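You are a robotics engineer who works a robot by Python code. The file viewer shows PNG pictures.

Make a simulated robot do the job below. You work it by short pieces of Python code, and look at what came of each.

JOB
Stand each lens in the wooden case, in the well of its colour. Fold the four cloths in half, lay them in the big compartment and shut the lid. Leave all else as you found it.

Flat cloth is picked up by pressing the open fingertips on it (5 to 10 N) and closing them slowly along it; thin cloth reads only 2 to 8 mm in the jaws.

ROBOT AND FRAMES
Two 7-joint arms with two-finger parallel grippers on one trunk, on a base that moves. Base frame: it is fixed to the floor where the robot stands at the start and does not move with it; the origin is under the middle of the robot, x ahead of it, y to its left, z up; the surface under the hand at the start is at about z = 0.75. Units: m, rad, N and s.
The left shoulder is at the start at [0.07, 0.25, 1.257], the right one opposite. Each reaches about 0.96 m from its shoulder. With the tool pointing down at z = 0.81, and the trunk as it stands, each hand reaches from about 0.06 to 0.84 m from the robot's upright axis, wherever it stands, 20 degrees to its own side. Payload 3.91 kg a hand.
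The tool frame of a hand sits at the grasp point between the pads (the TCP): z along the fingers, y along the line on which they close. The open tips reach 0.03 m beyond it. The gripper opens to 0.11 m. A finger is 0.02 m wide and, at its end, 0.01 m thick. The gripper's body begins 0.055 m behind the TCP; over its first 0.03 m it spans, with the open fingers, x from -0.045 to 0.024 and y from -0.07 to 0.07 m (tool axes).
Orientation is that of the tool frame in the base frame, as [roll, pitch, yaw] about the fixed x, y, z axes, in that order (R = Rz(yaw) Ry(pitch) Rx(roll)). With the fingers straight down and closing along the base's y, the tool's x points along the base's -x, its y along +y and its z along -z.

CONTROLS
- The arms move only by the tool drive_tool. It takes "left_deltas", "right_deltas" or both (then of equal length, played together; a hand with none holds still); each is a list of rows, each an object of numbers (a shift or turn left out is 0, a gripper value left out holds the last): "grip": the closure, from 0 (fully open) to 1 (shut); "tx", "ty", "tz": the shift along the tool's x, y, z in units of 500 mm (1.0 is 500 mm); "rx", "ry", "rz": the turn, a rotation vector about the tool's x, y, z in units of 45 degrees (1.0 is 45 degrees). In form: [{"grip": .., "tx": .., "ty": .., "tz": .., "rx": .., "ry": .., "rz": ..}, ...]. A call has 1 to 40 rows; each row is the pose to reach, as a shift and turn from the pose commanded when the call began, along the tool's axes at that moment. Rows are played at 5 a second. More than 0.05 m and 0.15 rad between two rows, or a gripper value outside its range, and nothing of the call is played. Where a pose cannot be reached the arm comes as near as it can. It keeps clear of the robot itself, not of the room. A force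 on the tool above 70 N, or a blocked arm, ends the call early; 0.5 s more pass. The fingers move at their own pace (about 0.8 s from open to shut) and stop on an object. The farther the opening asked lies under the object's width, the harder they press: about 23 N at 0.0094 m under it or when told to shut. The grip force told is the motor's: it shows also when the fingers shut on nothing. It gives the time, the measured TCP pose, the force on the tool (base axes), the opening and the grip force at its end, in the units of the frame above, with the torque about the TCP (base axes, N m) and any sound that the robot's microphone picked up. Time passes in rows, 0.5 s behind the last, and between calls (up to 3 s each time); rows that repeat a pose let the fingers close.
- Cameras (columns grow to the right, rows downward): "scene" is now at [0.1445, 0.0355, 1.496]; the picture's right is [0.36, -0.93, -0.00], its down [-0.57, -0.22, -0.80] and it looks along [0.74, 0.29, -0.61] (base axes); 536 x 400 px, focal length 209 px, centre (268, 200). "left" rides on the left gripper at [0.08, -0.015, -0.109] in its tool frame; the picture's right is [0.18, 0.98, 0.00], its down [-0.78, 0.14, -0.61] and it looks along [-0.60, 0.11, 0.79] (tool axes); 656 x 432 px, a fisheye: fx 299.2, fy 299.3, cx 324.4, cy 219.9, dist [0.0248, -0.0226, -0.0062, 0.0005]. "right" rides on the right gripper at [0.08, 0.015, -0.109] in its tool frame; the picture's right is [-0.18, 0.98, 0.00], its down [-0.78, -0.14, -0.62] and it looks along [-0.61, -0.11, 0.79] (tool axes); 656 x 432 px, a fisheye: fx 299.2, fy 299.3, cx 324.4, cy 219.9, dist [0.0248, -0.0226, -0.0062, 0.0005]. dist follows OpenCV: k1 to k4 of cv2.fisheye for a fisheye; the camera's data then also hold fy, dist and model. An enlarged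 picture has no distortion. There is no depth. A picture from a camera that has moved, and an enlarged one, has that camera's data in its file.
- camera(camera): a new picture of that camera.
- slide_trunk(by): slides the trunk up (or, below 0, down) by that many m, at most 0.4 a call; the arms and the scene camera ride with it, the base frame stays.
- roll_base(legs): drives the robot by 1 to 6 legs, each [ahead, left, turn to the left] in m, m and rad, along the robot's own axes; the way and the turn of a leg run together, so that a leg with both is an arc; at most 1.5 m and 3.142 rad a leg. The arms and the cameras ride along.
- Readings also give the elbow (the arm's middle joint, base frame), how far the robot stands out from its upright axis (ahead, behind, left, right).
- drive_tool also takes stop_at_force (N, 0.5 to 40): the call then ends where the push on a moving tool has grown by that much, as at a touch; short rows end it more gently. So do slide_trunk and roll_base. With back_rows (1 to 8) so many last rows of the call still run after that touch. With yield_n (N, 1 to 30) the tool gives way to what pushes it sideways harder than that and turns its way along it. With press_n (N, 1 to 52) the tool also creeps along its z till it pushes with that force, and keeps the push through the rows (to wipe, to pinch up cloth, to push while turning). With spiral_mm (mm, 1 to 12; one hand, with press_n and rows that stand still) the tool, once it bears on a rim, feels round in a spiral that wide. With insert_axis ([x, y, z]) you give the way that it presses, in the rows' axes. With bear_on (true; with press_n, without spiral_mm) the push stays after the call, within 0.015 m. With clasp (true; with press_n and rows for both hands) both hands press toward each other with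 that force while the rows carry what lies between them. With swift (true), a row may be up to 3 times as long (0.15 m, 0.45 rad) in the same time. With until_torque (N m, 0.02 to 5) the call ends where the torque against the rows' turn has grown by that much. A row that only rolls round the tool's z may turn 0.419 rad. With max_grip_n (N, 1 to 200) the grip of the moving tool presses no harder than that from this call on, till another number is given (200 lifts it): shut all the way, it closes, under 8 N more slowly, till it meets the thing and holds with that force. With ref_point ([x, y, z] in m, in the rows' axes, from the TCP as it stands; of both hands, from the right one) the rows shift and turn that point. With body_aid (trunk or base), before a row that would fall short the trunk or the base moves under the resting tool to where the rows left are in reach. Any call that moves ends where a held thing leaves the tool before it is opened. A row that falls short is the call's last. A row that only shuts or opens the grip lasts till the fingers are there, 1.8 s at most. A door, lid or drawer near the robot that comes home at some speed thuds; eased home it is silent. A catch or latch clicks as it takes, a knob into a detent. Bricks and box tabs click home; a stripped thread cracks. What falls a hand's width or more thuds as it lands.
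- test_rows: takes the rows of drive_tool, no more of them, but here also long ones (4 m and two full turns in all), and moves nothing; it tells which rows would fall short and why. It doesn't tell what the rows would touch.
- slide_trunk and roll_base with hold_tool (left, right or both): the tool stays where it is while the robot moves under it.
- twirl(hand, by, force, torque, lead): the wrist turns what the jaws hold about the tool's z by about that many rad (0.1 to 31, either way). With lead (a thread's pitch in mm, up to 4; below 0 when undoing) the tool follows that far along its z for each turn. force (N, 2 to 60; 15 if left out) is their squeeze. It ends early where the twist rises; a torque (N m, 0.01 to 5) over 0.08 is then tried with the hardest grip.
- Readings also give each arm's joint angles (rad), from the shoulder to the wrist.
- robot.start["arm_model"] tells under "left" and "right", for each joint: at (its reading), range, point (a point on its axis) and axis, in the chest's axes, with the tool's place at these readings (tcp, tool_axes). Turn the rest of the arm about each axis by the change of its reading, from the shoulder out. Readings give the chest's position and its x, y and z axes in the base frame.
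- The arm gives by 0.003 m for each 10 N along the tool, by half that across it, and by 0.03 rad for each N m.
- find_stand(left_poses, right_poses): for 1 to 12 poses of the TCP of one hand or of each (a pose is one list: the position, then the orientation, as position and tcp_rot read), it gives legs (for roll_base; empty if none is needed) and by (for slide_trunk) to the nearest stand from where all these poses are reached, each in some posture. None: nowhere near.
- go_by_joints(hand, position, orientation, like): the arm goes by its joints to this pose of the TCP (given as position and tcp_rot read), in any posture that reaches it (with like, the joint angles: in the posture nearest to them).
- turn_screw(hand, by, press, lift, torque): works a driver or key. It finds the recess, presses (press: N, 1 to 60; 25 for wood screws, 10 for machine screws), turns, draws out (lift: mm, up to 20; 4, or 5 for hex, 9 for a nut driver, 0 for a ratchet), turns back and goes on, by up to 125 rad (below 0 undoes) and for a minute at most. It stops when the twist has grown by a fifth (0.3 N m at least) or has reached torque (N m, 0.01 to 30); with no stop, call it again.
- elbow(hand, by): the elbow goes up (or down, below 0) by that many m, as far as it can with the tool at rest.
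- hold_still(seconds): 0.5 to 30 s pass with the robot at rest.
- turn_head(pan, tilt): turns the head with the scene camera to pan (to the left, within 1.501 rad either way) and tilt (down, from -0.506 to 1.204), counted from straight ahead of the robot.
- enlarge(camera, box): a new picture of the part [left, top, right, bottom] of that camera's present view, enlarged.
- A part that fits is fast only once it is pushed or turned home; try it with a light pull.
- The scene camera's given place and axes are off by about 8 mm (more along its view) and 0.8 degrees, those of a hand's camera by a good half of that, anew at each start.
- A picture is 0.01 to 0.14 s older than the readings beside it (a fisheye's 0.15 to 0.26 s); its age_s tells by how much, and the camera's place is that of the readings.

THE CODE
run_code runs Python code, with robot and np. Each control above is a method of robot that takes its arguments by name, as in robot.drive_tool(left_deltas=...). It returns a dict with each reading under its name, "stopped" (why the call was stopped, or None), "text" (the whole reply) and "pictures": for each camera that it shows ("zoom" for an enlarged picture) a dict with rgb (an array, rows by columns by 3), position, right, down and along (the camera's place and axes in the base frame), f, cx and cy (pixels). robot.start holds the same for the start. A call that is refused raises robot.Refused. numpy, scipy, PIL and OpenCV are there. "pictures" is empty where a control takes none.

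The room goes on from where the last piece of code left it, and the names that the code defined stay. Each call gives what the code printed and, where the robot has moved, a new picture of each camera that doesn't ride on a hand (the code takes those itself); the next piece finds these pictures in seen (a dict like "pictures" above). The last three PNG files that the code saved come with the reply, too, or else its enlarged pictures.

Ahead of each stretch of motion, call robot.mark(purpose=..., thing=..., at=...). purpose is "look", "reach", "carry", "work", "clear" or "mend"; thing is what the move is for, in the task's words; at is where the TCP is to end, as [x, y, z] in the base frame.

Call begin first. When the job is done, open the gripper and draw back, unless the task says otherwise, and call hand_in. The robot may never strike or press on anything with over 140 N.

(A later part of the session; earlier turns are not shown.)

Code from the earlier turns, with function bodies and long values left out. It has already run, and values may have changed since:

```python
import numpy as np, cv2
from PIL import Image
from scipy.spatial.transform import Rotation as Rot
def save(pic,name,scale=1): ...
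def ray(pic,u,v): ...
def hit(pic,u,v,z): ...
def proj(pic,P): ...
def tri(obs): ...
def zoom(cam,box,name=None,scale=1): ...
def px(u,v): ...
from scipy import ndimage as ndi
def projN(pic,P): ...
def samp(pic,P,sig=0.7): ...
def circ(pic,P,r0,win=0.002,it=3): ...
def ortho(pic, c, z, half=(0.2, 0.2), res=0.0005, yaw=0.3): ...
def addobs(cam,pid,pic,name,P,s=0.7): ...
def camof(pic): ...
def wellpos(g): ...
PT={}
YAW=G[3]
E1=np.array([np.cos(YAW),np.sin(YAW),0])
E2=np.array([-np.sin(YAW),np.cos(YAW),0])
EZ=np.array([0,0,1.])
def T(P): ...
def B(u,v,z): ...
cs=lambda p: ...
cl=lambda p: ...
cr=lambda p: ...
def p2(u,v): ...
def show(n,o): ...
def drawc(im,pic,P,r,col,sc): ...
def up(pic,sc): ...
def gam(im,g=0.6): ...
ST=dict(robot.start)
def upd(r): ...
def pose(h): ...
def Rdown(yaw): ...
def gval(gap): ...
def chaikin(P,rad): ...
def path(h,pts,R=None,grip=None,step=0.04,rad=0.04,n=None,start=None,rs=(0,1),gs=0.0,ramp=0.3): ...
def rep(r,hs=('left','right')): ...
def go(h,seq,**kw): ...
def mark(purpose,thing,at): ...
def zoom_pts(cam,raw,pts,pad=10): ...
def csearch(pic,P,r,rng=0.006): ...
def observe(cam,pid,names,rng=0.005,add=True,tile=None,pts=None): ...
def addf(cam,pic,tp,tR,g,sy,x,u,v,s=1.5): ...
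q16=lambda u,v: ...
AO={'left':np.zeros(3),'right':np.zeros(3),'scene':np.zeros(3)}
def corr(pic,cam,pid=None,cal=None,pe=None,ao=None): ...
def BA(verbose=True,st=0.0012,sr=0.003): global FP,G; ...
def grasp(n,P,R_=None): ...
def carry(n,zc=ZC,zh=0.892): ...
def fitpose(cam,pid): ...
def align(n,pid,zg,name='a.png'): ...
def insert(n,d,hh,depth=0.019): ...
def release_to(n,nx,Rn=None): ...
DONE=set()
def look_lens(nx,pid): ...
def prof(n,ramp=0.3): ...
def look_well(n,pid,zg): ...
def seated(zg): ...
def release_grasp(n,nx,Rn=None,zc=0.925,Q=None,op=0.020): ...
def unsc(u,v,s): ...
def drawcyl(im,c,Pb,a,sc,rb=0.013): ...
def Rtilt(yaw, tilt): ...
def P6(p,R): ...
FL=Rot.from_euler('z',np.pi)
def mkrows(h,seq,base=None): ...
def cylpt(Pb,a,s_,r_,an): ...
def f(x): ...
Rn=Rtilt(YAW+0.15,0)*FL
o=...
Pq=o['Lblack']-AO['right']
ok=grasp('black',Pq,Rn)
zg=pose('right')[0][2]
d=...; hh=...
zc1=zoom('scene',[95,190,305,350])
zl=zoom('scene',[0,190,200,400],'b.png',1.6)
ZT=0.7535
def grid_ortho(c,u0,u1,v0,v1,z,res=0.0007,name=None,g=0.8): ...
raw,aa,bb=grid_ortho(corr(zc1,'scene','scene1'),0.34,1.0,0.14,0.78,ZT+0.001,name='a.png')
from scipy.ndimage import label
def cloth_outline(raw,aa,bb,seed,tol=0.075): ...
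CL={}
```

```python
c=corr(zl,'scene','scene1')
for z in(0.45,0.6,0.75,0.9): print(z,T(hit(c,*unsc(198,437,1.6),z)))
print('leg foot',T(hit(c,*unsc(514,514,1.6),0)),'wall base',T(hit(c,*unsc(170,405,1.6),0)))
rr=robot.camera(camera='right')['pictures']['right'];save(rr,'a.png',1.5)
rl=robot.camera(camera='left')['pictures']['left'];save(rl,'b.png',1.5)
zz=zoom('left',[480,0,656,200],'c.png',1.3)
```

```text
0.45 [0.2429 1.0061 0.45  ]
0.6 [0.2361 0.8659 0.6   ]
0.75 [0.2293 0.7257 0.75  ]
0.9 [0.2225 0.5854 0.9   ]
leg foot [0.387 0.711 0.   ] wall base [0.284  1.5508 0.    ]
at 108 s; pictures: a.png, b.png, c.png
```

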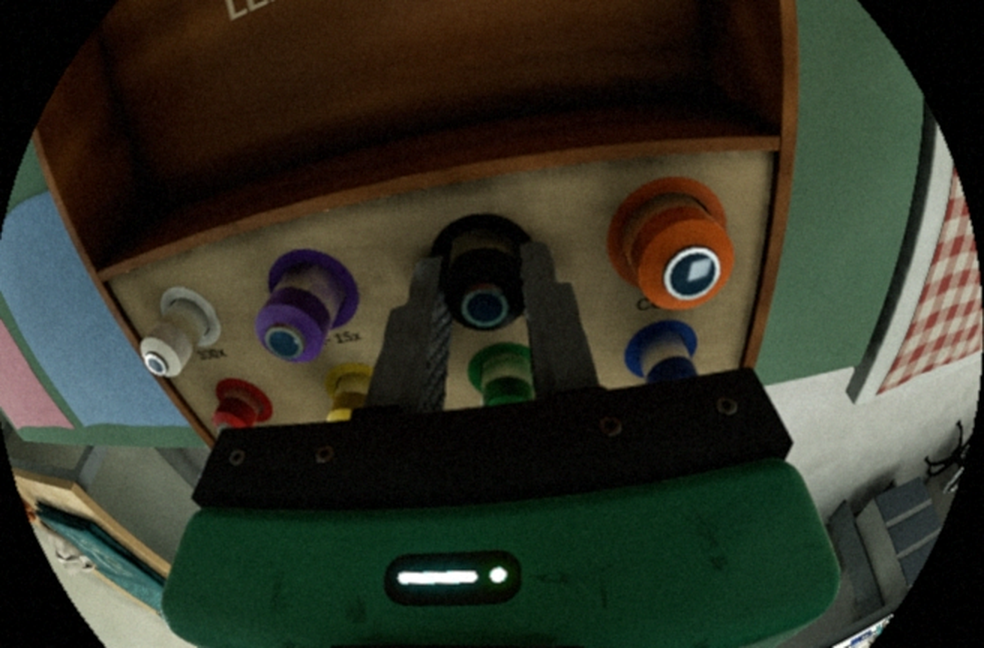

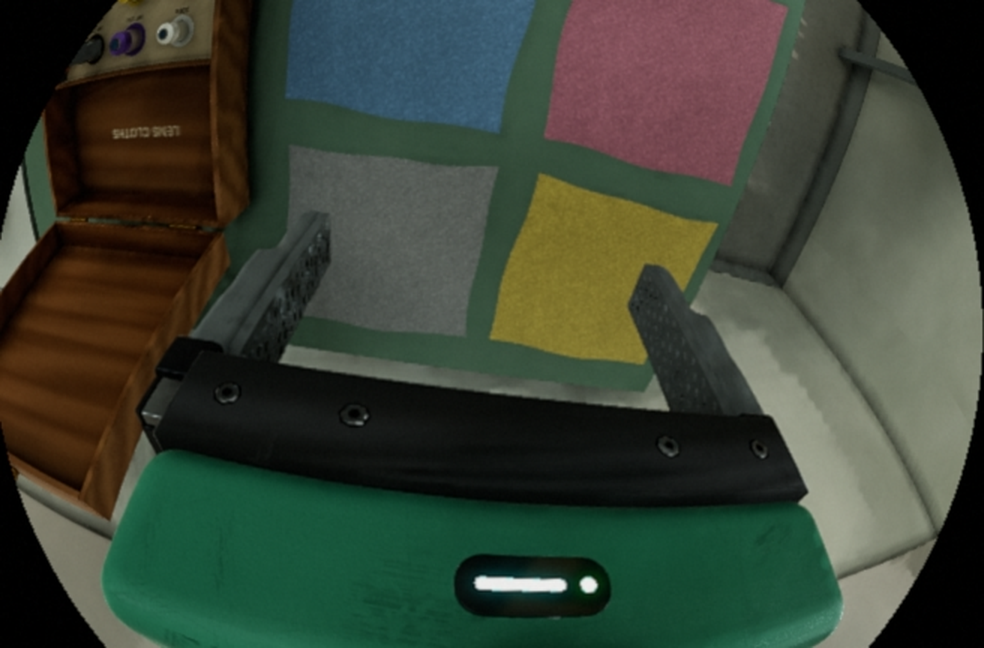

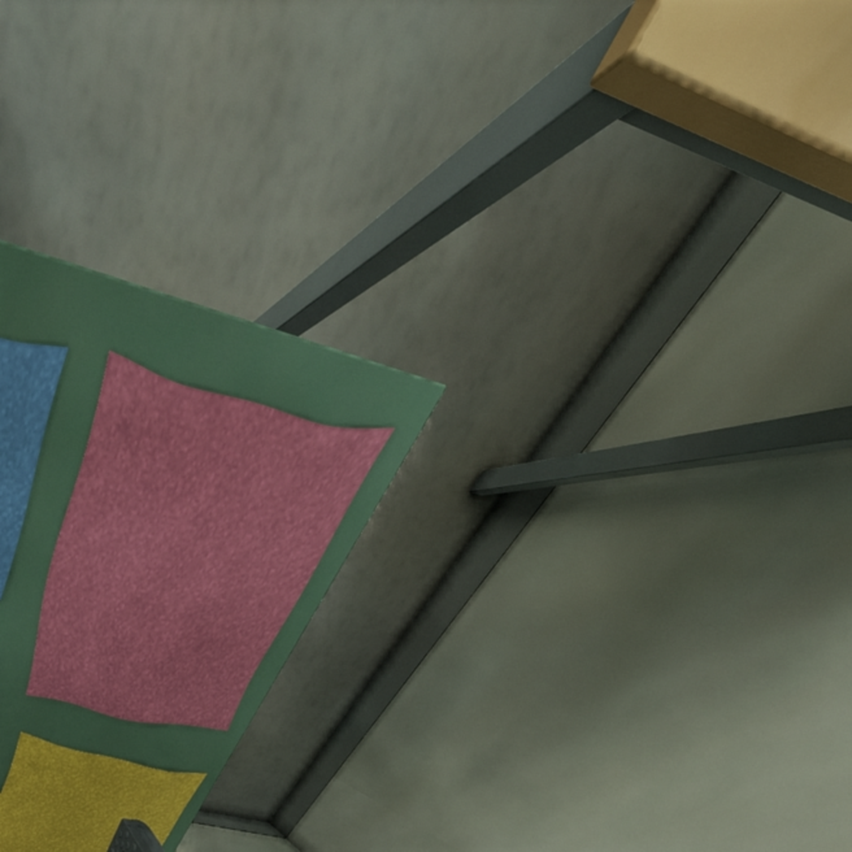

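```python
P,e=tri([(c,*unsc(190,433,1.6)),(corr(zz,'left','left1'),*unsc(630,57,1.3))]);print('bench corner',T(P),e)
RC=Rdown(YAW-np.pi/2)
def fake(stand):
    ub,vb,dl,dz=stand;x,y,hd=ST['robot x, y, heading'];Rr=Rot.from_euler('z',hd-(YAW+dl))
    def f(p,R): return Rr.apply(np.array(p)-B(ub,vb,dz))+[x,y,0],Rr*R
    return f
def keys(n,sep=0.1):
    cu,cv_=CL[n]['c']
    K=[(cu,cv_,0.85),(cu,cv_,0.783),(cu,cv_,0.97),(0.66,0.2,1.0),(0.72,-0.03,1.0),(0.745,-0.03,0.915),(0.625,-0.03,0.81)]
    return [B(u,v+sep,z) for u,v,z in K],[B(u,v-sep,z) for u,v,z in K]
def trystand(stand,names=('blue','pink','gray','yellow')):
    f=fake(stand)
    for n in names:
        Lk,Rk=keys(n)
        Ls_=[(*f(p,RC),None) for p in Lk];Rs_=[(*f(p,RC),None) for p in Rk]
        pl,Rl=pose('left');pr,Rr=pose('right')
        Ls_=[(pl,Rl,None)]+Ls_;Rs_=[(pr+0.08*EZ-0.05*E2,Rs_[0][1],None)]+Rs_
        t=robot.test_rows(left_deltas=mkrows('left',Ls_),right_deltas=mkrows('right',Rs_))['text']
        print(stand,n,t.replace('(1 is at the shoulder)','').replace('with body_aid the robot looks for a place from which the rows are in reach','')[:330])
trystand((0.11,0.32,0,-0.08));trystand((0.06,0.30,0,0))
```

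```text
bench corner [0.229  0.7408 0.7471] [array([-0.2, -0.1]), array([-0.8,  0.4])]
(0.11, 0.32, 0, -0.08) blue left hand would fall short: row 7 (row 7: joint 2 at its end ; short by 0.076 m and 0.0 rad; the last pose is in reach with the trunk moved by -0.25 m; )
(0.11, 0.32, 0, -0.08) pink left hand would fall short: row 7 (row 7: joint 2 at its end ; short by 0.076 m and 0.0 rad; the last pose is in reach with the trunk moved by -0.25 m; )
(0.11, 0.32, 0, -0.08) gray left hand would fall short: row 7 (row 7: joint 2 at its end ; short by 0.076 m and 0.0 rad; the last pose is in reach with the trunk moved by -0.25 m; )
(0.11, 0.32, 0, -0.08) yellow left hand would fall short: row 7 (row 7: joint 2 at its end ; short by 0.076 m and 0.0 rad; the last pose is in reach with the trunk moved by -0.25 m; )
right hand would fall short: row 2, 3, 4 (row 2: joint 2 at its end ; short by 0.012 m and 0.0 rad; another posture of the arm reaches the last pose; )
(0.06, 0.3, 0, 0) blue left hand would fall short: row 6, 7, 8 (row 6: joint 2 at its end ; short by 0.012 m and 0.0 rad; the last pose is in reach with the trunk moved by -0.1 m; )
(0.06, 0.3, 0, 0) pink left hand would fall short: row 6, 7, 8 (row 6: joint 2 at its end ; short by 0.012 m and 0.0 rad; the last pose is in reach with the trunk moved by -0.1 m; )
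(0.06, 0.3, 0, 0) gray left hand would fall short: row 6, 7, 8 (row 6: joint 2 at its end ; short by 0.012 m and 0.0 rad; the last pose is in reach with the trunk moved by -0.1 m; )
(0.06, 0.3, 0, 0) yellow left hand would fall short: row 6, 7, 8 (row 6: joint 2 at its end ; short by 0.012 m and 0.0 rad; the last pose is in reach with the trunk moved by -0.1 m; )
right hand would fall short: row 2, 3, 4, 5 (row 2: joint 2 at its end ; short by 0.081 m and 0.0 rad; another posture of the arm reaches the last pose; )
at 108 s; pictures: scene
```

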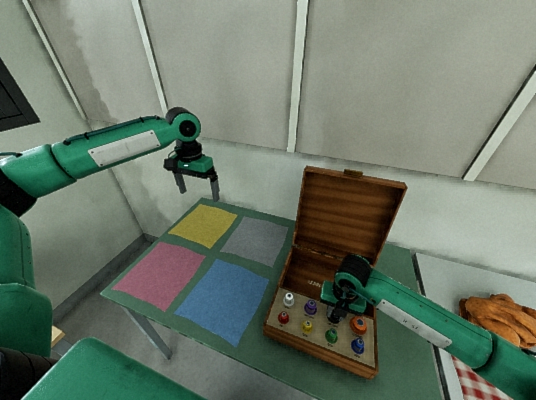

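```python
def trystand(stand,names=('blue','pink','gray','yellow'),sl=slice(None)):
    f=fake(stand)
    for n in names:
        Lk,Rk=keys(n);Lk=Lk[sl];Rk=Rk[sl]
        Ls_=[(*f(p,RC),None) for p in Lk];Rs_=[(*f(p,RC),None) for p in Rk]
        pl,Rl=pose('left');pr,Rr=pose('right')
        Ls_=[(pl,Rl,None)]+Ls_;Rs_=[(pr+0.08*EZ-0.05*E2,Rs_[0][1],None)]+Rs_
        t=robot.test_rows(left_deltas=mkrows('left',Ls_),right_deltas=mkrows('right',Rs_))['text']
        print(stand,n,t.replace('(1 is at the shoulder)','').replace('with body_aid the robot looks for a place from which the rows are in reach','')[:330])
for st_ in[(0.11,0.2,0,0),(0.11,0.24,0,0),(0.11,0.26,0,-0.1)]: trystand(st_,('blue','pink','gray'))
for st_ in[(0.11,0.40,0,0),(0.11,0.38,0.2,0),(0.11,0.24,0.45,0),(0.11,0.26,0.4,-0.1),(0.11,0.38,0,-0.1)]: trystand(st_,('yellow',),slice(0,3))
```

```text
(0.11, 0.2, 0, 0) blue every row is in reach
(0.11, 0.2, 0, 0) pink right hand would fall short: row 2, 3, 4 (row 2: the arm would meet the robot's body; short by 0.018 m and 0.0 rad; another posture of the arm reaches the last pose; )
(0.11, 0.2, 0, 0) gray every row is in reach
(0.11, 0.24, 0, 0) blue every row is in reach
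(0.11, 0.24, 0, 0) pink every row is in reach
(0.11, 0.24, 0, 0) gray every row is in reach
(0.11, 0.26, 0, -0.1) blue every row is in reach
(0.11, 0.26, 0, -0.1) pink every row is in reach
(0.11, 0.26, 0, -0.1) gray every row is in reach
(0.11, 0.4, 0, 0) yellow right hand would fall short: row 3 (row 3: joint 2 at its end ; short by 0.02 m and 0.0 rad; another posture of the arm reaches the last pose; )
(0.11, 0.38, 0.2, 0) yellow every row is in reach
(0.11, 0.24, 0.45, 0) yellow left hand would fall short: row 2, 3, 4 (row 2: the arm is stretched; short by 0.05 m and 0.192 rad; no clear posture reaches the last pose from here; it does with the base 0.1 m ahead and 0.0 to the left; it does with the tool turned by [0.314, -0.419, 0.0] rad about the base axes; )
(0.11, 0.26, 0.4, -0.1) yellow left hand would fall short: row 3, 4 (row 3: the arm is stretched; short by 0.056 m and 0.0 rad; another posture of the arm reaches the last pose; )
(0.11, 0.38, 0, -0.1) yellow every row is in reach
at 108 s; pictures: scene
```

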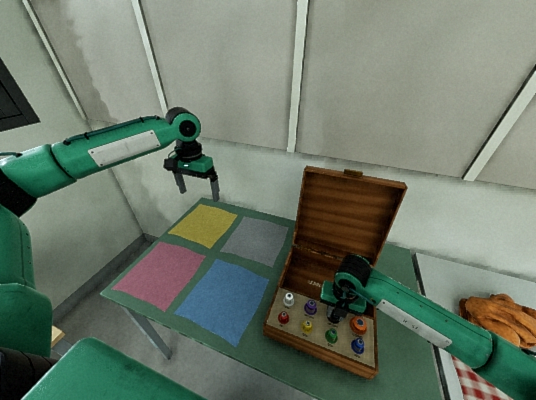

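```python
def go2(sl,sr,**kw):
    r=upd(robot.drive_tool(left_deltas=mkrows('left',sl),right_deltas=mkrows('right',sr),**kw));rep(r);return r
def test2(sl,sr):
    t=robot.test_rows(left_deltas=mkrows('left',sl),right_deltas=mkrows('right',sr))['text'];print(t[:400]);return t.startswith('every')
def chk(seq,h):
    s=[(*pose(h),None)]+seq
    return max(np.linalg.norm(a[0]-b[0]) for a,b in zip(s,s[1:])),max((a[1].inv()*b[1]).magnitude() for a,b in zip(s,s[1:]))
def pinchpts(n,inset=0.025):
    c=np.array(CL[n]['cor']);mr=(c[0]+c[3])/2;ml=(c[1]+c[2])/2
    v0,v1=CL[n]['vr'];vc=(v0+v1)/2;f=lambda v:mr[0]+(ml[0]-mr[0])*(v-mr[1])/(ml[1]-mr[1])+0.001
    return B(f(vc+0.125-inset),vc+0.125-inset,0),B(f(vc-0.125+inset),vc-0.125+inset,0)
x,y,hd=ST['robot x, y, heading'];cur=np.array([x,y,0]);sh=B(0.11,0.24,0)-cur
PL,PR=pinchpts('blue');print(T(PL),T(PR),T(sh))
p,R_=pose('right');g1=gval(0.041);GO=gval(0.042)
n=18
sr=[(p,R_,g1)]*2+path('right',[p+0.07*EZ,PR-sh+0.93*EZ],RC,g1,n=n,rad=0.025,rs=(0.28,1),ramp=0.15)
sl=path('left',[PL-sh+0.95*EZ+0.08*E2,PL-sh+0.93*EZ],RC,GO,n=n+2,rad=0.08,rs=(0,0.9),ramp=0.2)
print(chk(sr,'right'),chk(sl,'left'));test2(sl,sr)
```

```text
[0.5256 0.4036 0.    ] [0.5148 0.2036 0.    ] [0.0524 0.251  0.    ]
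(np.float64(0.009535852253064303), 0.14011460901167708) (np.float64(0.022763543819201783), 0.10596468887174068)
every row is in reach
at 108 s; pictures: scene
```

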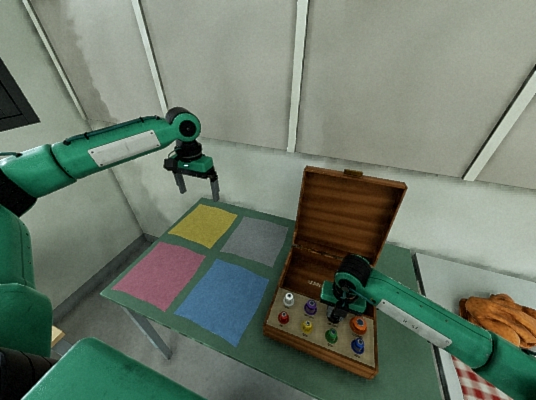

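```python
mark('clear','black lens',sr[-1][0])
r=go2(sl,sr)
zsn=zoom('scene',[255,270,395,380],'a.png',1.8)
def roll_to(ub,vb,dl=0.0,**kw):
    x,y,hd=ST['robot x, y, heading'];d=B(ub,vb,0)-[x,y,0];th=YAW+dl-hd
    # arc: the way is given along the robot's own axes, which turn as it goes
    loc=Rot.from_euler('z',-(hd+th/2)).apply(d)
    if abs(th)>1e-4: loc=loc*(th/2)/np.sin(th/2)
    r=upd(robot.roll_base(legs=[[float(loc[0]),float(loc[1]),float(th)]],**kw));rep(r)
    x,y,hd=r['robot x, y, heading'];print('base',T([x,y,0]),hd-YAW);return r
mark('reach','blue cloth',PR+0.93*EZ)
r=roll_to(0.11,0.24)
mark('look','cloths',pose('right')[0])
r=upd(robot.turn_head(pan=0.0,tilt=0.85))
```

```text
t 112.9 stopped None
left T [0.4727 0.1515 0.931 ] rot [ 3.138 -0.005  1.875] F [-0.3, -0.2, 0.9] gap 0.0418 0.0 elb [0.4179 0.5105 1.193 ]
right T [ 0.4618 -0.0481  0.9298] rot [3.138 0.    1.873] F [0.2, 0.1, 0.0] gap 0.0407 0.1 elb [ 0.4609 -0.419   1.0991]
  | left joints allow a turn about the tool's z of: [2.967, -3.142]
  | right joints allow a turn about the tool's z of: [3.142, -3.142]
t 115.1 stopped None
left T [0.5252 0.4025 0.9306] rot [-3.141 -0.002  1.873] F [-0.7, -0.2, 0.5] gap 0.0418 0.1 elb [0.4697 0.7603 1.193 ]
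right T [0.5142 0.2021 0.9299] rot [3.138 0.    1.873] F [0.0, 0.1, -0.2] gap 0.0407 0.0 elb [ 0.5128 -0.1691  1.099 ]
base [0.1117 0.2429 0.    ] 0.004382632350796722
at 116 s; pictures: scene, a.png
```

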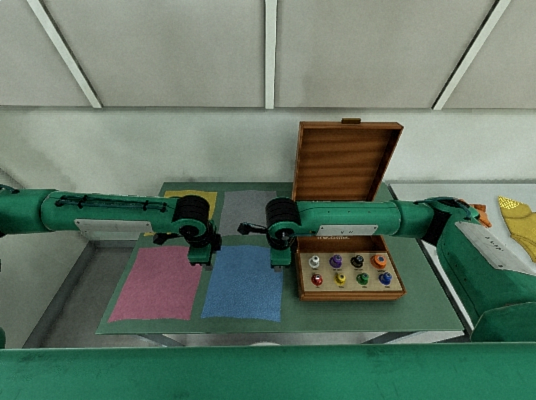

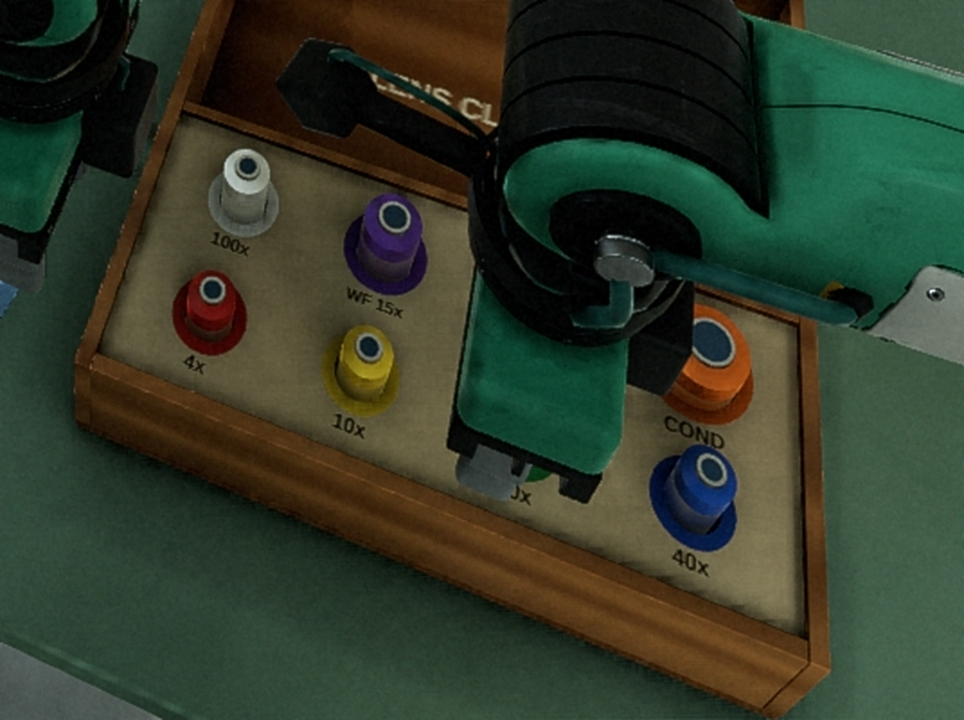

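```python
zsn=zoom('scene',[290,225,410,305],'c.png',1.8)
rl=robot.camera(camera='left')['pictures']['left'];rr=robot.camera(camera='right')['pictures']['right']
ra,aa,bb=grid_ortho(corr(rl,'left'),0.36,0.70,0.12,0.52,ZT+0.001,res=0.0006,name='a.png')
rb,aa,bb=grid_ortho(corr(rr,'right'),0.36,0.70,0.12,0.52,ZT+0.001,res=0.0006,name='b.png')
Image.fromarray(np.vstack([np.hstack([np.array(Image.open('a.png')),np.array(Image.open('b.png'))])])).save('a.png')
Image.fromarray(np.hstack([rl['rgb'],rr['rgb']]).astype(np.uint8)).save('b.png')
```

```text
at 116 s; pictures: c.png, a.png, b.png
```

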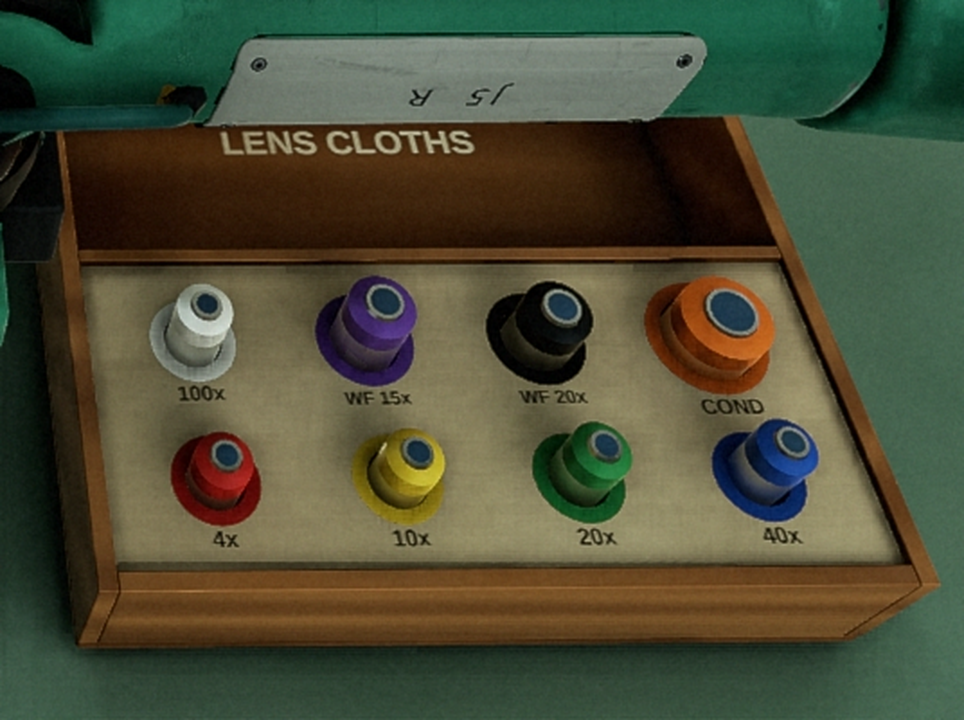

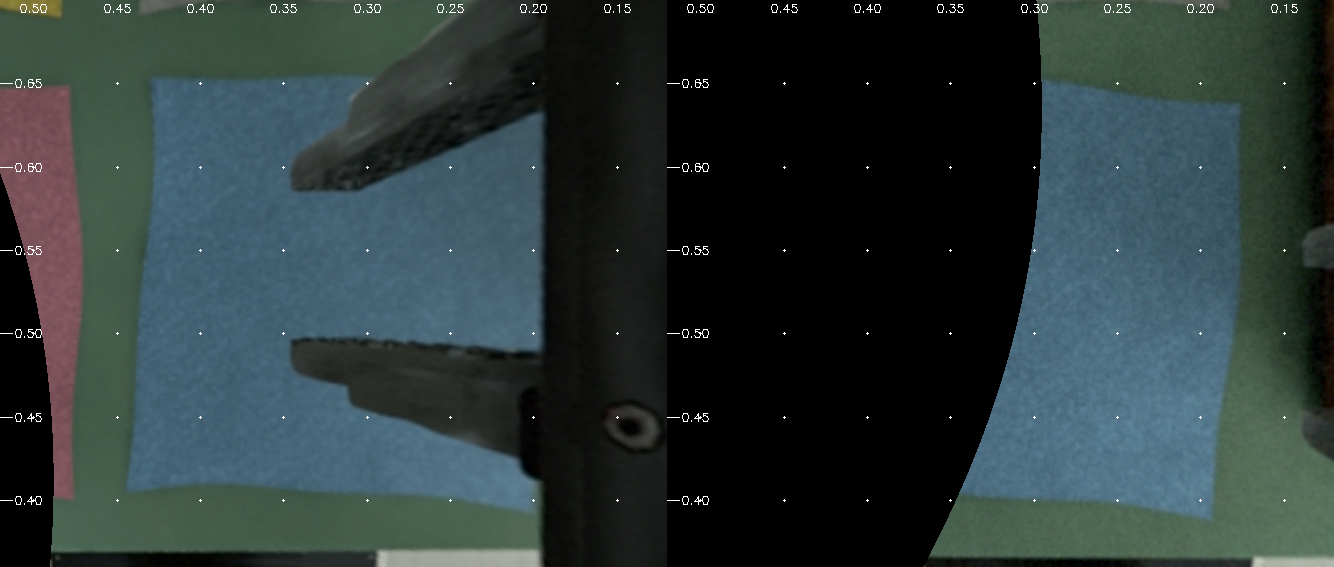

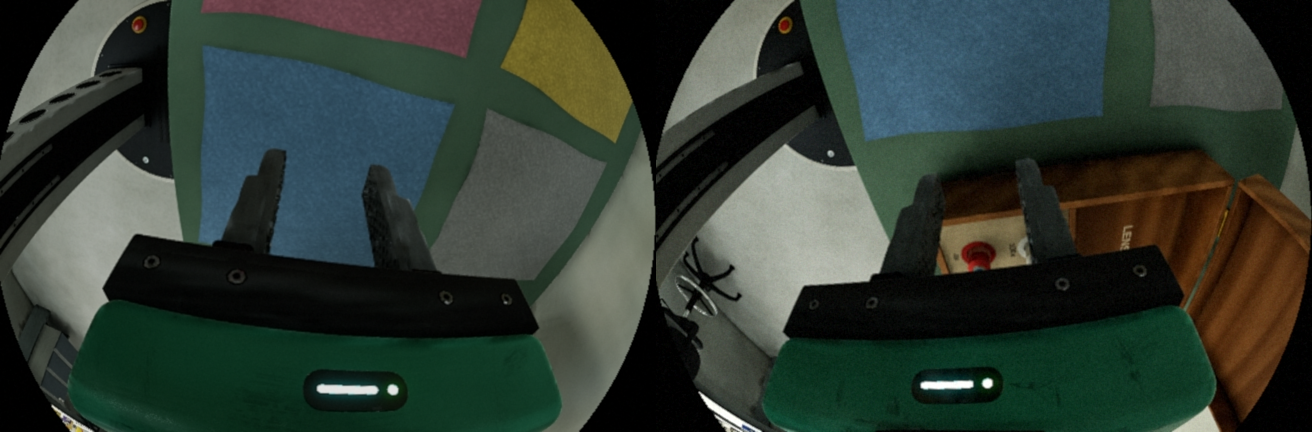

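```python
OFF=0.003*E1
def pinch(gap0=0.042,nclose=8,f=7):
    (pl,Rl),(pr,Rr)=pose('left'),pose('right');g0=gval(gap0)
    gs=[g0]*4+list(np.linspace(g0,1,nclose+1)[1:])+[1.0]
    return go2([(pl,Rl,float(g)) for g in gs],[(pr,Rr,float(g)) for g in gs],press_n=f)
def handpics(name='a.png',sc=1.0):
    rl=robot.camera(camera='left')['pictures']['left'];rr=robot.camera(camera='right')['pictures']['right']
    Image.fromarray(gam(np.hstack([rl['rgb'],rr['rgb']]).astype(np.uint8),0.8)).save(name);return rl,rr
tl=PL+OFF+0.002*E2+0.789*EZ;tr=PR+OFF+0.789*EZ
mark('reach','blue cloth',tr)
r=go2(path('left',[tl],RC,GO,n=7),path('right',[tr],RC,GO,n=7))
mark('work','blue cloth',tr)
r=pinch()
handpics();zsn=zoom('scene',[185,225,315,335],'b.png',1.8)
```

```text
t 118.1 stopped None
left T [0.5285 0.4061 0.7887] rot [ 3.14  -0.004  1.874] F [-0.5, -0.4, 0.3] gap 0.0418 0.1 elb [0.4639 0.7414 1.1241]
right T [0.5178 0.2041 0.7887] rot [3.138 0.    1.871] F [0.0, -0.1, 0.1] gap 0.0407 0.1 elb [ 0.4831 -0.1607  1.0401]
  | left joints allow a turn about the tool's z of: [3.142, -4.538]
  | right joints allow a turn about the tool's z of: [3.665, -3.316]
t 127.2 stopped None
left T [0.5291 0.4053 0.7844] rot [3.136 0.002 1.878] F [-0.9, -0.6, 7.7] gap 0.0 12.6 elb [0.4626 0.7407 1.1201]
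right T [0.5178 0.205  0.7823] rot [-3.141 -0.005  1.878] F [0.3, 0.5, 6.1] gap 0.0022 8.4 elb [ 0.4812 -0.1602  1.0379]
  | left joints allow a turn about the tool's z of: [3.142, -4.538]
  | right joints allow a turn about the tool's z of: [3.665, -3.316]
at 127 s; pictures: scene, a.png, b.png
```

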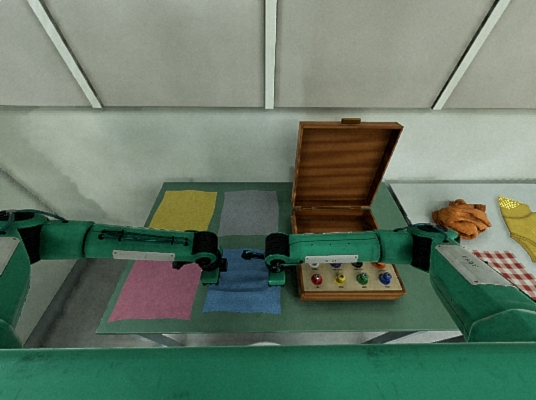

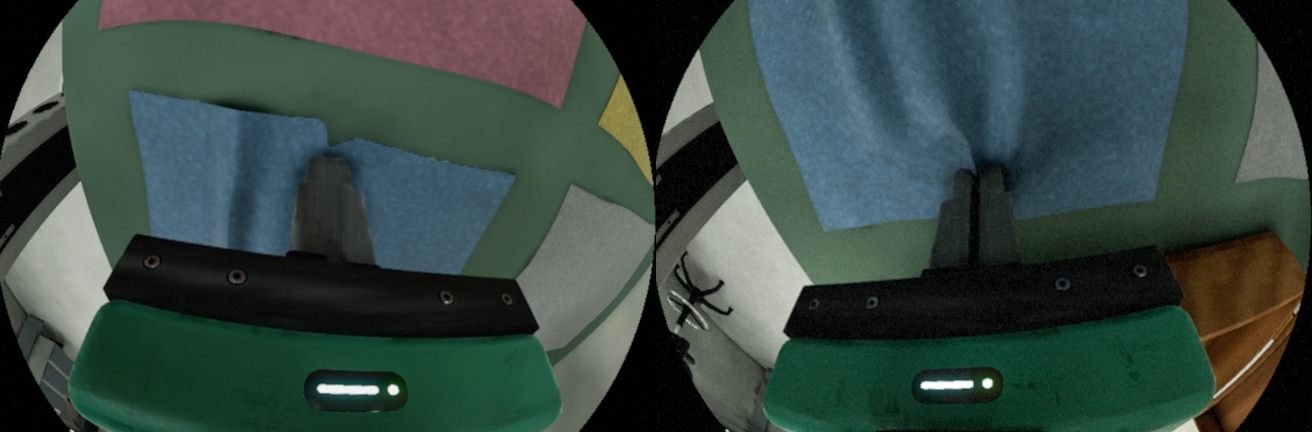

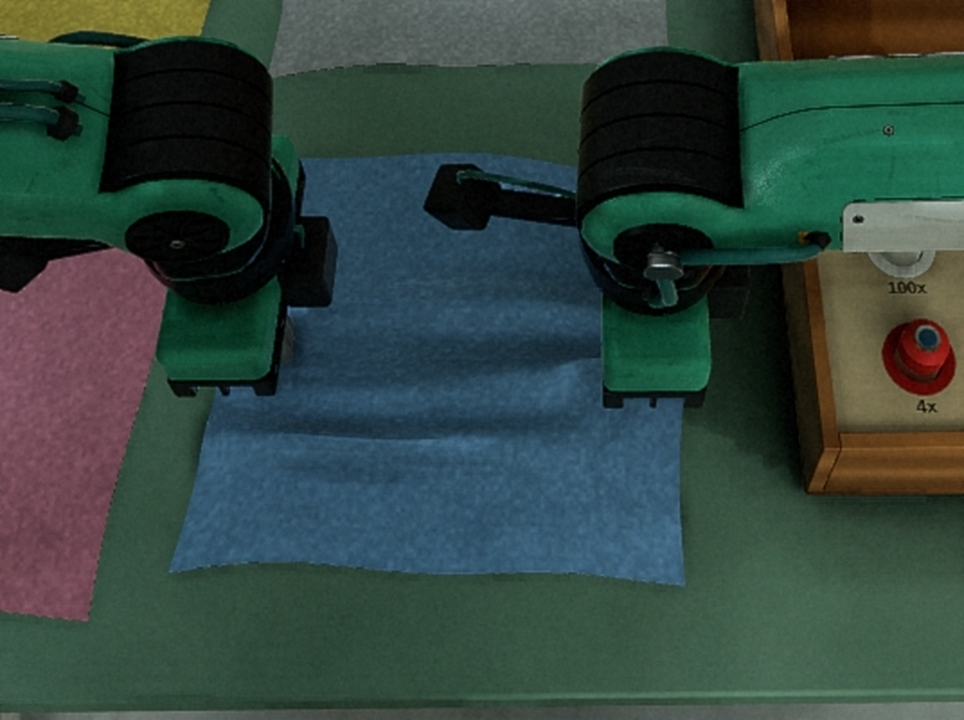

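```python
z1=zoom('left',[230,90,430,260]);z2=zoom('right',[230,90,430,260])
Image.fromarray(gam(np.hstack([z1['rgb'],z2['rgb']]).astype(np.uint8),0.6)).save('a.png')
print(r['text'])
```

```text
time_s: 127.2
left_position: [0.3837, 0.5449, 0.7844]
left_tcp_rot: [3.136, 0.002, 1.878]
left_wrist_force: [-0.9, -0.6, 7.7]
left_mean force: [-0.61, -0.53, 6.62]
left_moment: [0.06, 0.0, 0.0]
left_finger_gap: 0.0
left_finger_force: 12.6
left_joint angles: [1.141, 0.723, -1.88, 1.995, 0.988, -1.197, -0.129]
left_elbow: [0.22, 0.8451, 1.1201]
right_position: [0.4328, 0.3504, 0.7823]
right_tcp_rot: [-3.141, -0.005, 1.878]
right_wrist_force: [0.3, 0.5, 6.1]
right_mean force: [-0.21, 0.23, 6.45]
right_moment: [-0.03, -0.01, 0.01]
right_finger_gap: 0.0022
right_finger_force: 8.4
right_joint angles: [0.946, 0.435, -1.66, 1.881, -2.227, 1.424, -0.052]
right_elbow: [0.5071, -0.009, 1.0379]
left joints allow a turn about the tool's z of: [3.142, -4.538]
right joints allow a turn about the tool's z of: [3.665, -3.316]
trunk travel left (down, up): [-0.691, 0.249]
robot x, y, heading: [0.034, 0.2651, 0.308]
stands out: [0.47, 0.29, 0.58, 0.46]
chest position: [0.0373, 0.2642, 1.2559]
chest axes: [[0.9543, 0.2988, -0.0027], [-0.2988, 0.9543, -0.0004], [0.0025, 0.0012, 1.0]]
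head pan, tilt: [-0.002, 0.85]
at 127 s; pictures: a.png
```

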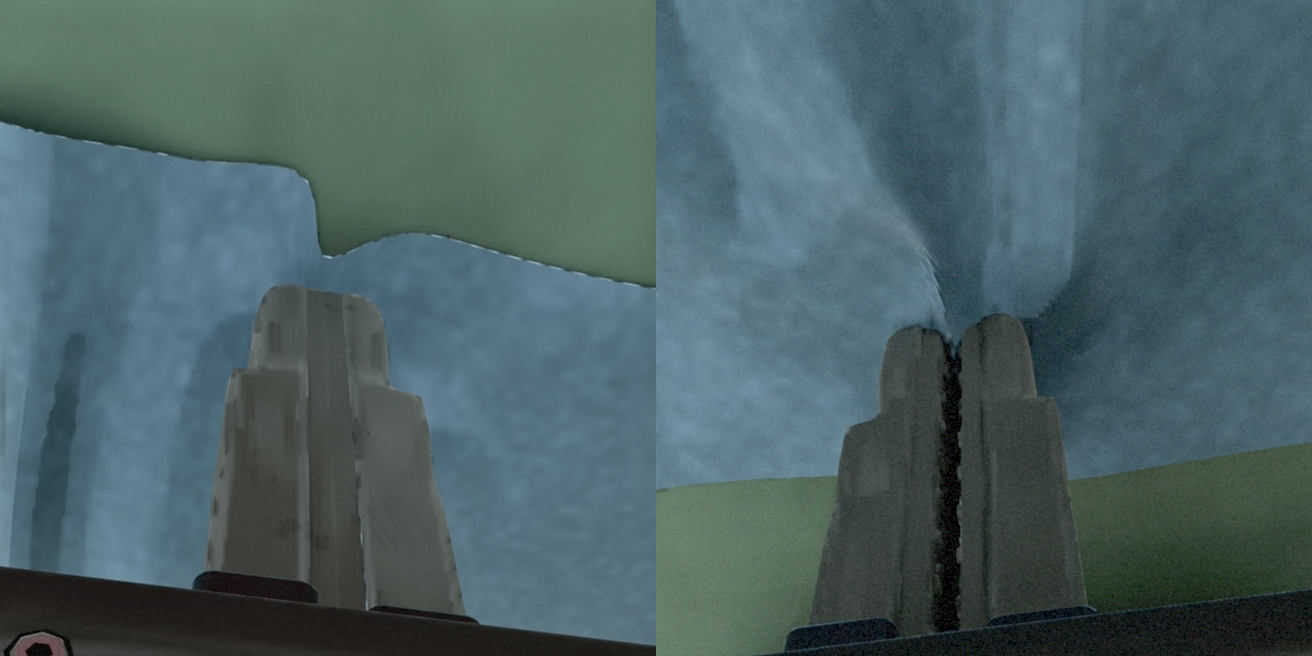

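```python
(pl,Rl),(pr,Rr)=pose('left'),pose('right')
mark('mend','blue cloth',pl+0.02*EZ)
r=go2(path('left',[pl+0.02*EZ],RC,None,n=4),path('right',[pr+0.02*EZ],RC,None,n=4))
z1=zoom('left',[200,60,460,280]);z2=zoom('right',[200,60,460,280])
Image.fromarray(gam(np.hstack([z1['rgb'],z2['rgb']]).astype(np.uint8),0.6)).save('a.png')
zsn=zoom('scene',[185,225,315,335],'b.png',1.8)
```

```text
t 128.2 stopped stopped in row 4 (left hand): the held thing left the tool; the commanded pose is now the measured one
left T [0.5285 0.4057 0.8   ] rot [3.14  0.002 1.868] F [-0.4, -0.3, 0.2] gap 0.0 12.2 elb [0.4628 0.7447 1.1281]
right T [0.5181 0.2043 0.7976] rot [-3.14   0.004  1.876] F [0.0, -0.1, -0.2] gap 0.0022 8.1 elb [ 0.485  -0.1614  1.044 ]
  | left joints allow a turn about the tool's z of: [3.142, -4.538]
  | right joints allow a turn about the tool's z of: [3.665, -3.316]
  | stopped in row 4 (left hand): the held thing left the tool; the commanded pose is now the measured one
at 128 s; pictures: scene, a.png, b.png
```

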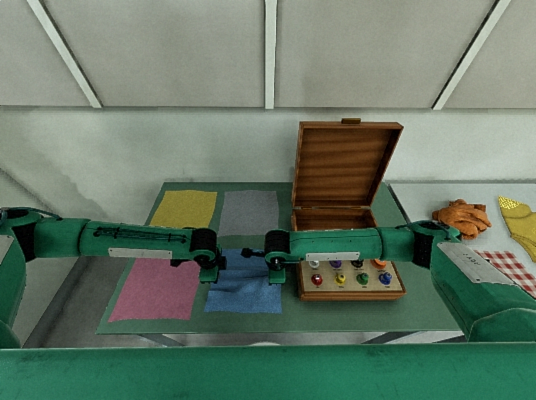

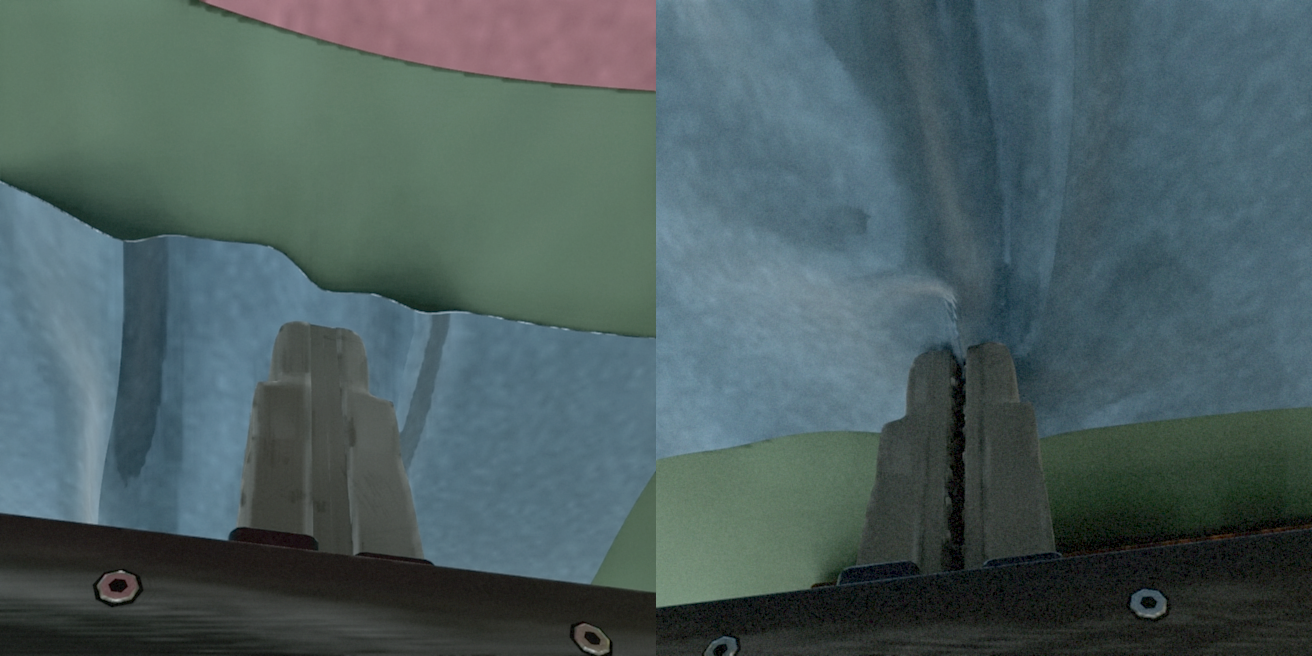

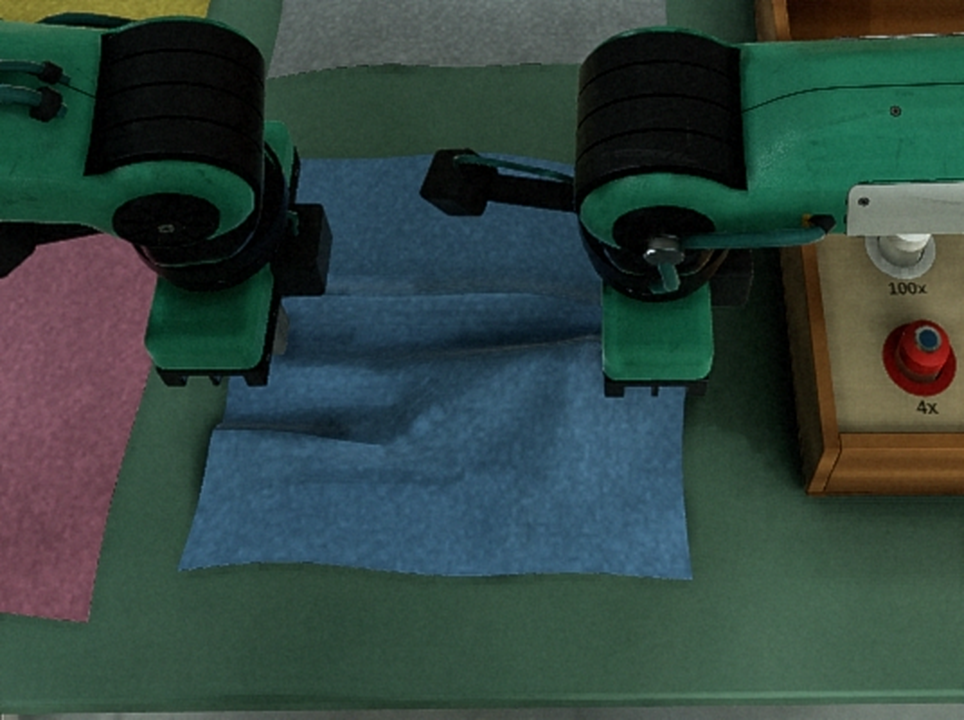

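```python
rl=robot.camera(camera='left')['pictures']['left'];rr=robot.camera(camera='right')['pictures']['right']
ra,aa,bb=grid_ortho(corr(rl,'left'),0.38,0.68,0.3,0.5,ZT+0.001,res=0.0004,name='a.png',g=0.6)
rb,aa,bb=grid_ortho(corr(rr,'right'),0.38,0.68,0.13,0.33,ZT+0.001,res=0.0004,name='b.png',g=0.6)
Image.fromarray(np.hstack([np.array(Image.open('a.png')),np.array(Image.open('b.png'))])).save('a.png')
import os;os.remove('b.png')
```

```text
at 128 s; pictures: a.png
```

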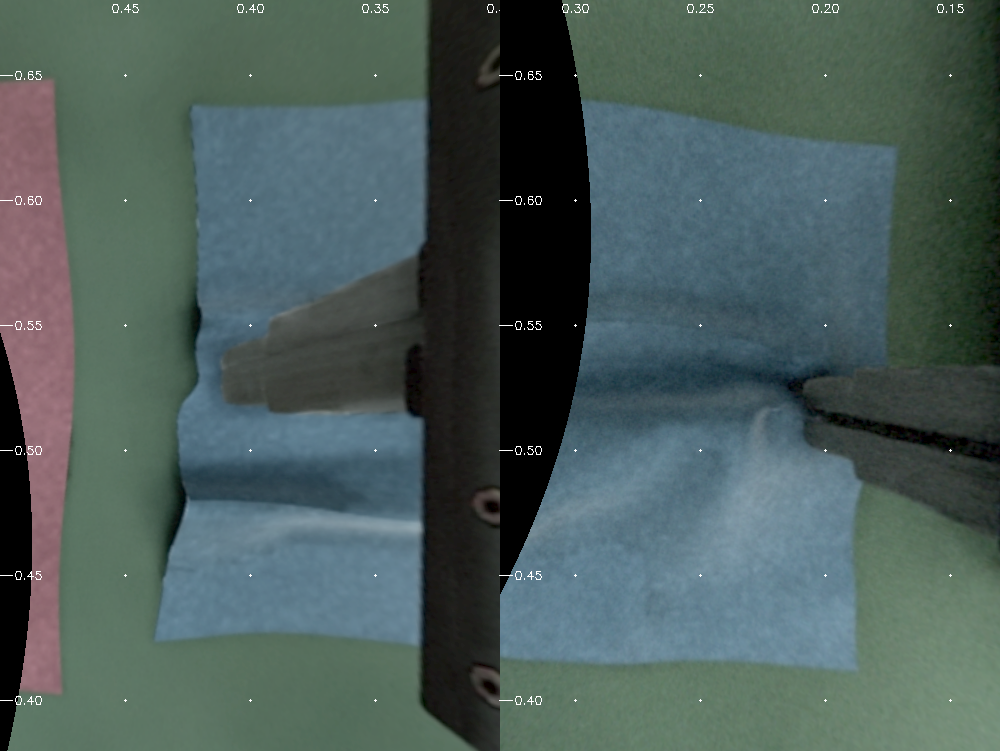

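```python
g0=gval(0.06);tl=B(0.527,0.397,0.791)
mark('mend','blue cloth',tl)
pl,Rl=pose('left')
r=go('left',[(pl+0.004*EZ,RC,g0)]+path('left',[tl],RC,g0,n=3))
pl,Rl=pose('left');gs=[g0]*3+list(np.linspace(g0,1,9)[1:])+[1.0]
r=go('left',[(pl,Rl,float(g)) for g in gs],press_n=7)
z1=zoom('left',[200,60,460,280]);z2=zoom('right',[200,60,460,280])
Image.fromarray(gam(np.hstack([z1['rgb'],z2['rgb']]).astype(np.uint8),0.6)).save('a.png')
```

```text
t 129.3 stopped None
left T [0.5273 0.3965 0.7914] rot [-3.141  0.004  1.874] F [-0.3, -0.3, 0.4] gap 0.0598 0.0 elb [0.4665 0.7363 1.1201]
  | left joints allow a turn about the tool's z of: [3.142, -4.363]
t 133.5 stopped None
left T [0.5273 0.3968 0.7843] rot [3.138 0.002 1.876] F [-0.4, 0.0, 7.6] gap 0.0026 16.7 elb [0.4653 0.7357 1.116 ]
  | left joints allow a turn about the tool's z of: [3.142, -4.363]
at 134 s; pictures: scene, a.png
```

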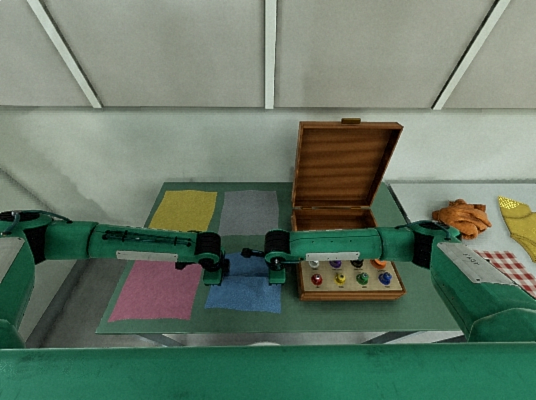

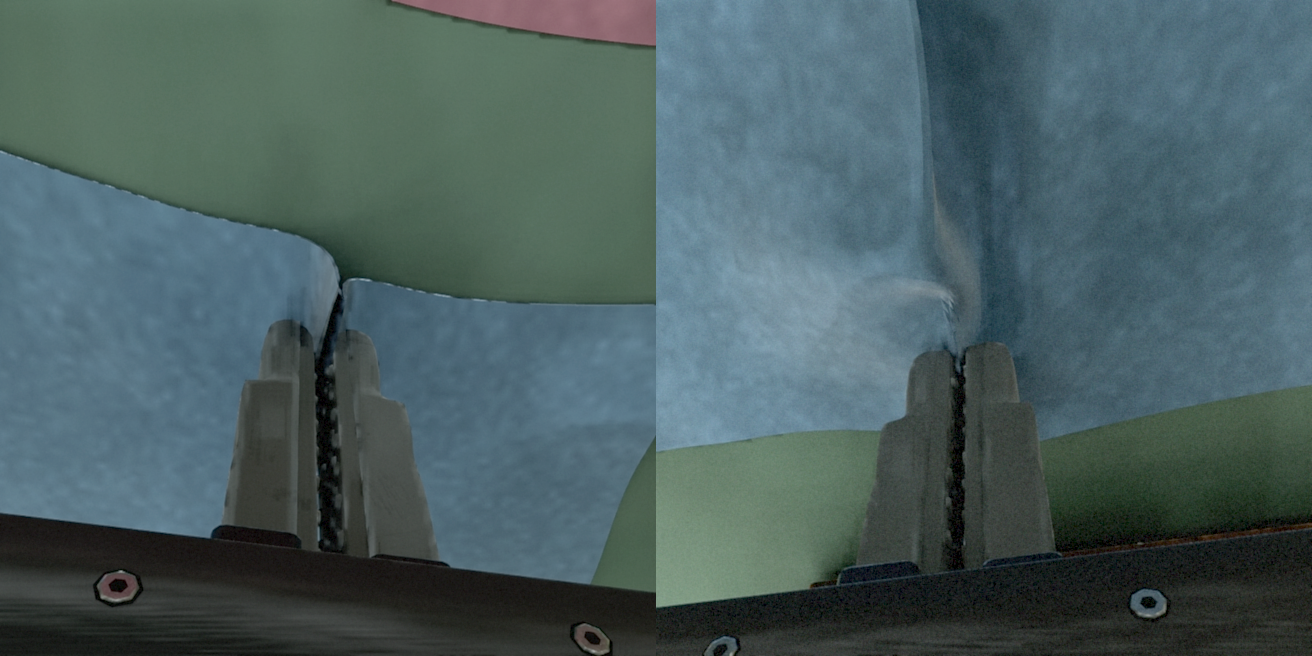

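```python
(pl,Rl),(pr,Rr)=pose('left'),pose('right')
tl=B(0.545,0.397,1.0);tr=B(0.545,0.203,1.0)
mark('work','blue cloth',tr)
r=go2(path('left',[pl+0.13*EZ,tl],RC,None,n=11),path('right',[pr+0.117*EZ,tr],RC,None,n=11))
handpics();zsn=zoom('scene',[185,195,315,315],'b.png',1.8)
```

```text
t 136.2 stopped None
left T [0.5456 0.3971 0.9976] rot [-3.135 -0.002  1.871] F [-0.2, -0.7, 0.4] gap 0.0026 17.3 elb [0.4759 0.7596 1.22  ]
right T [0.5449 0.2031 1.0001] rot [3.141 0.004 1.878] F [0.1, 0.2, -0.4] gap 0.0022 8.7 elb [ 0.5306 -0.1632  1.137 ]
  | left joints allow a turn about the tool's z of: [2.793, -3.142]
  | right joints allow a turn about the tool's z of: [2.967, -2.967]
at 137 s; pictures: scene, a.png, b.png
```

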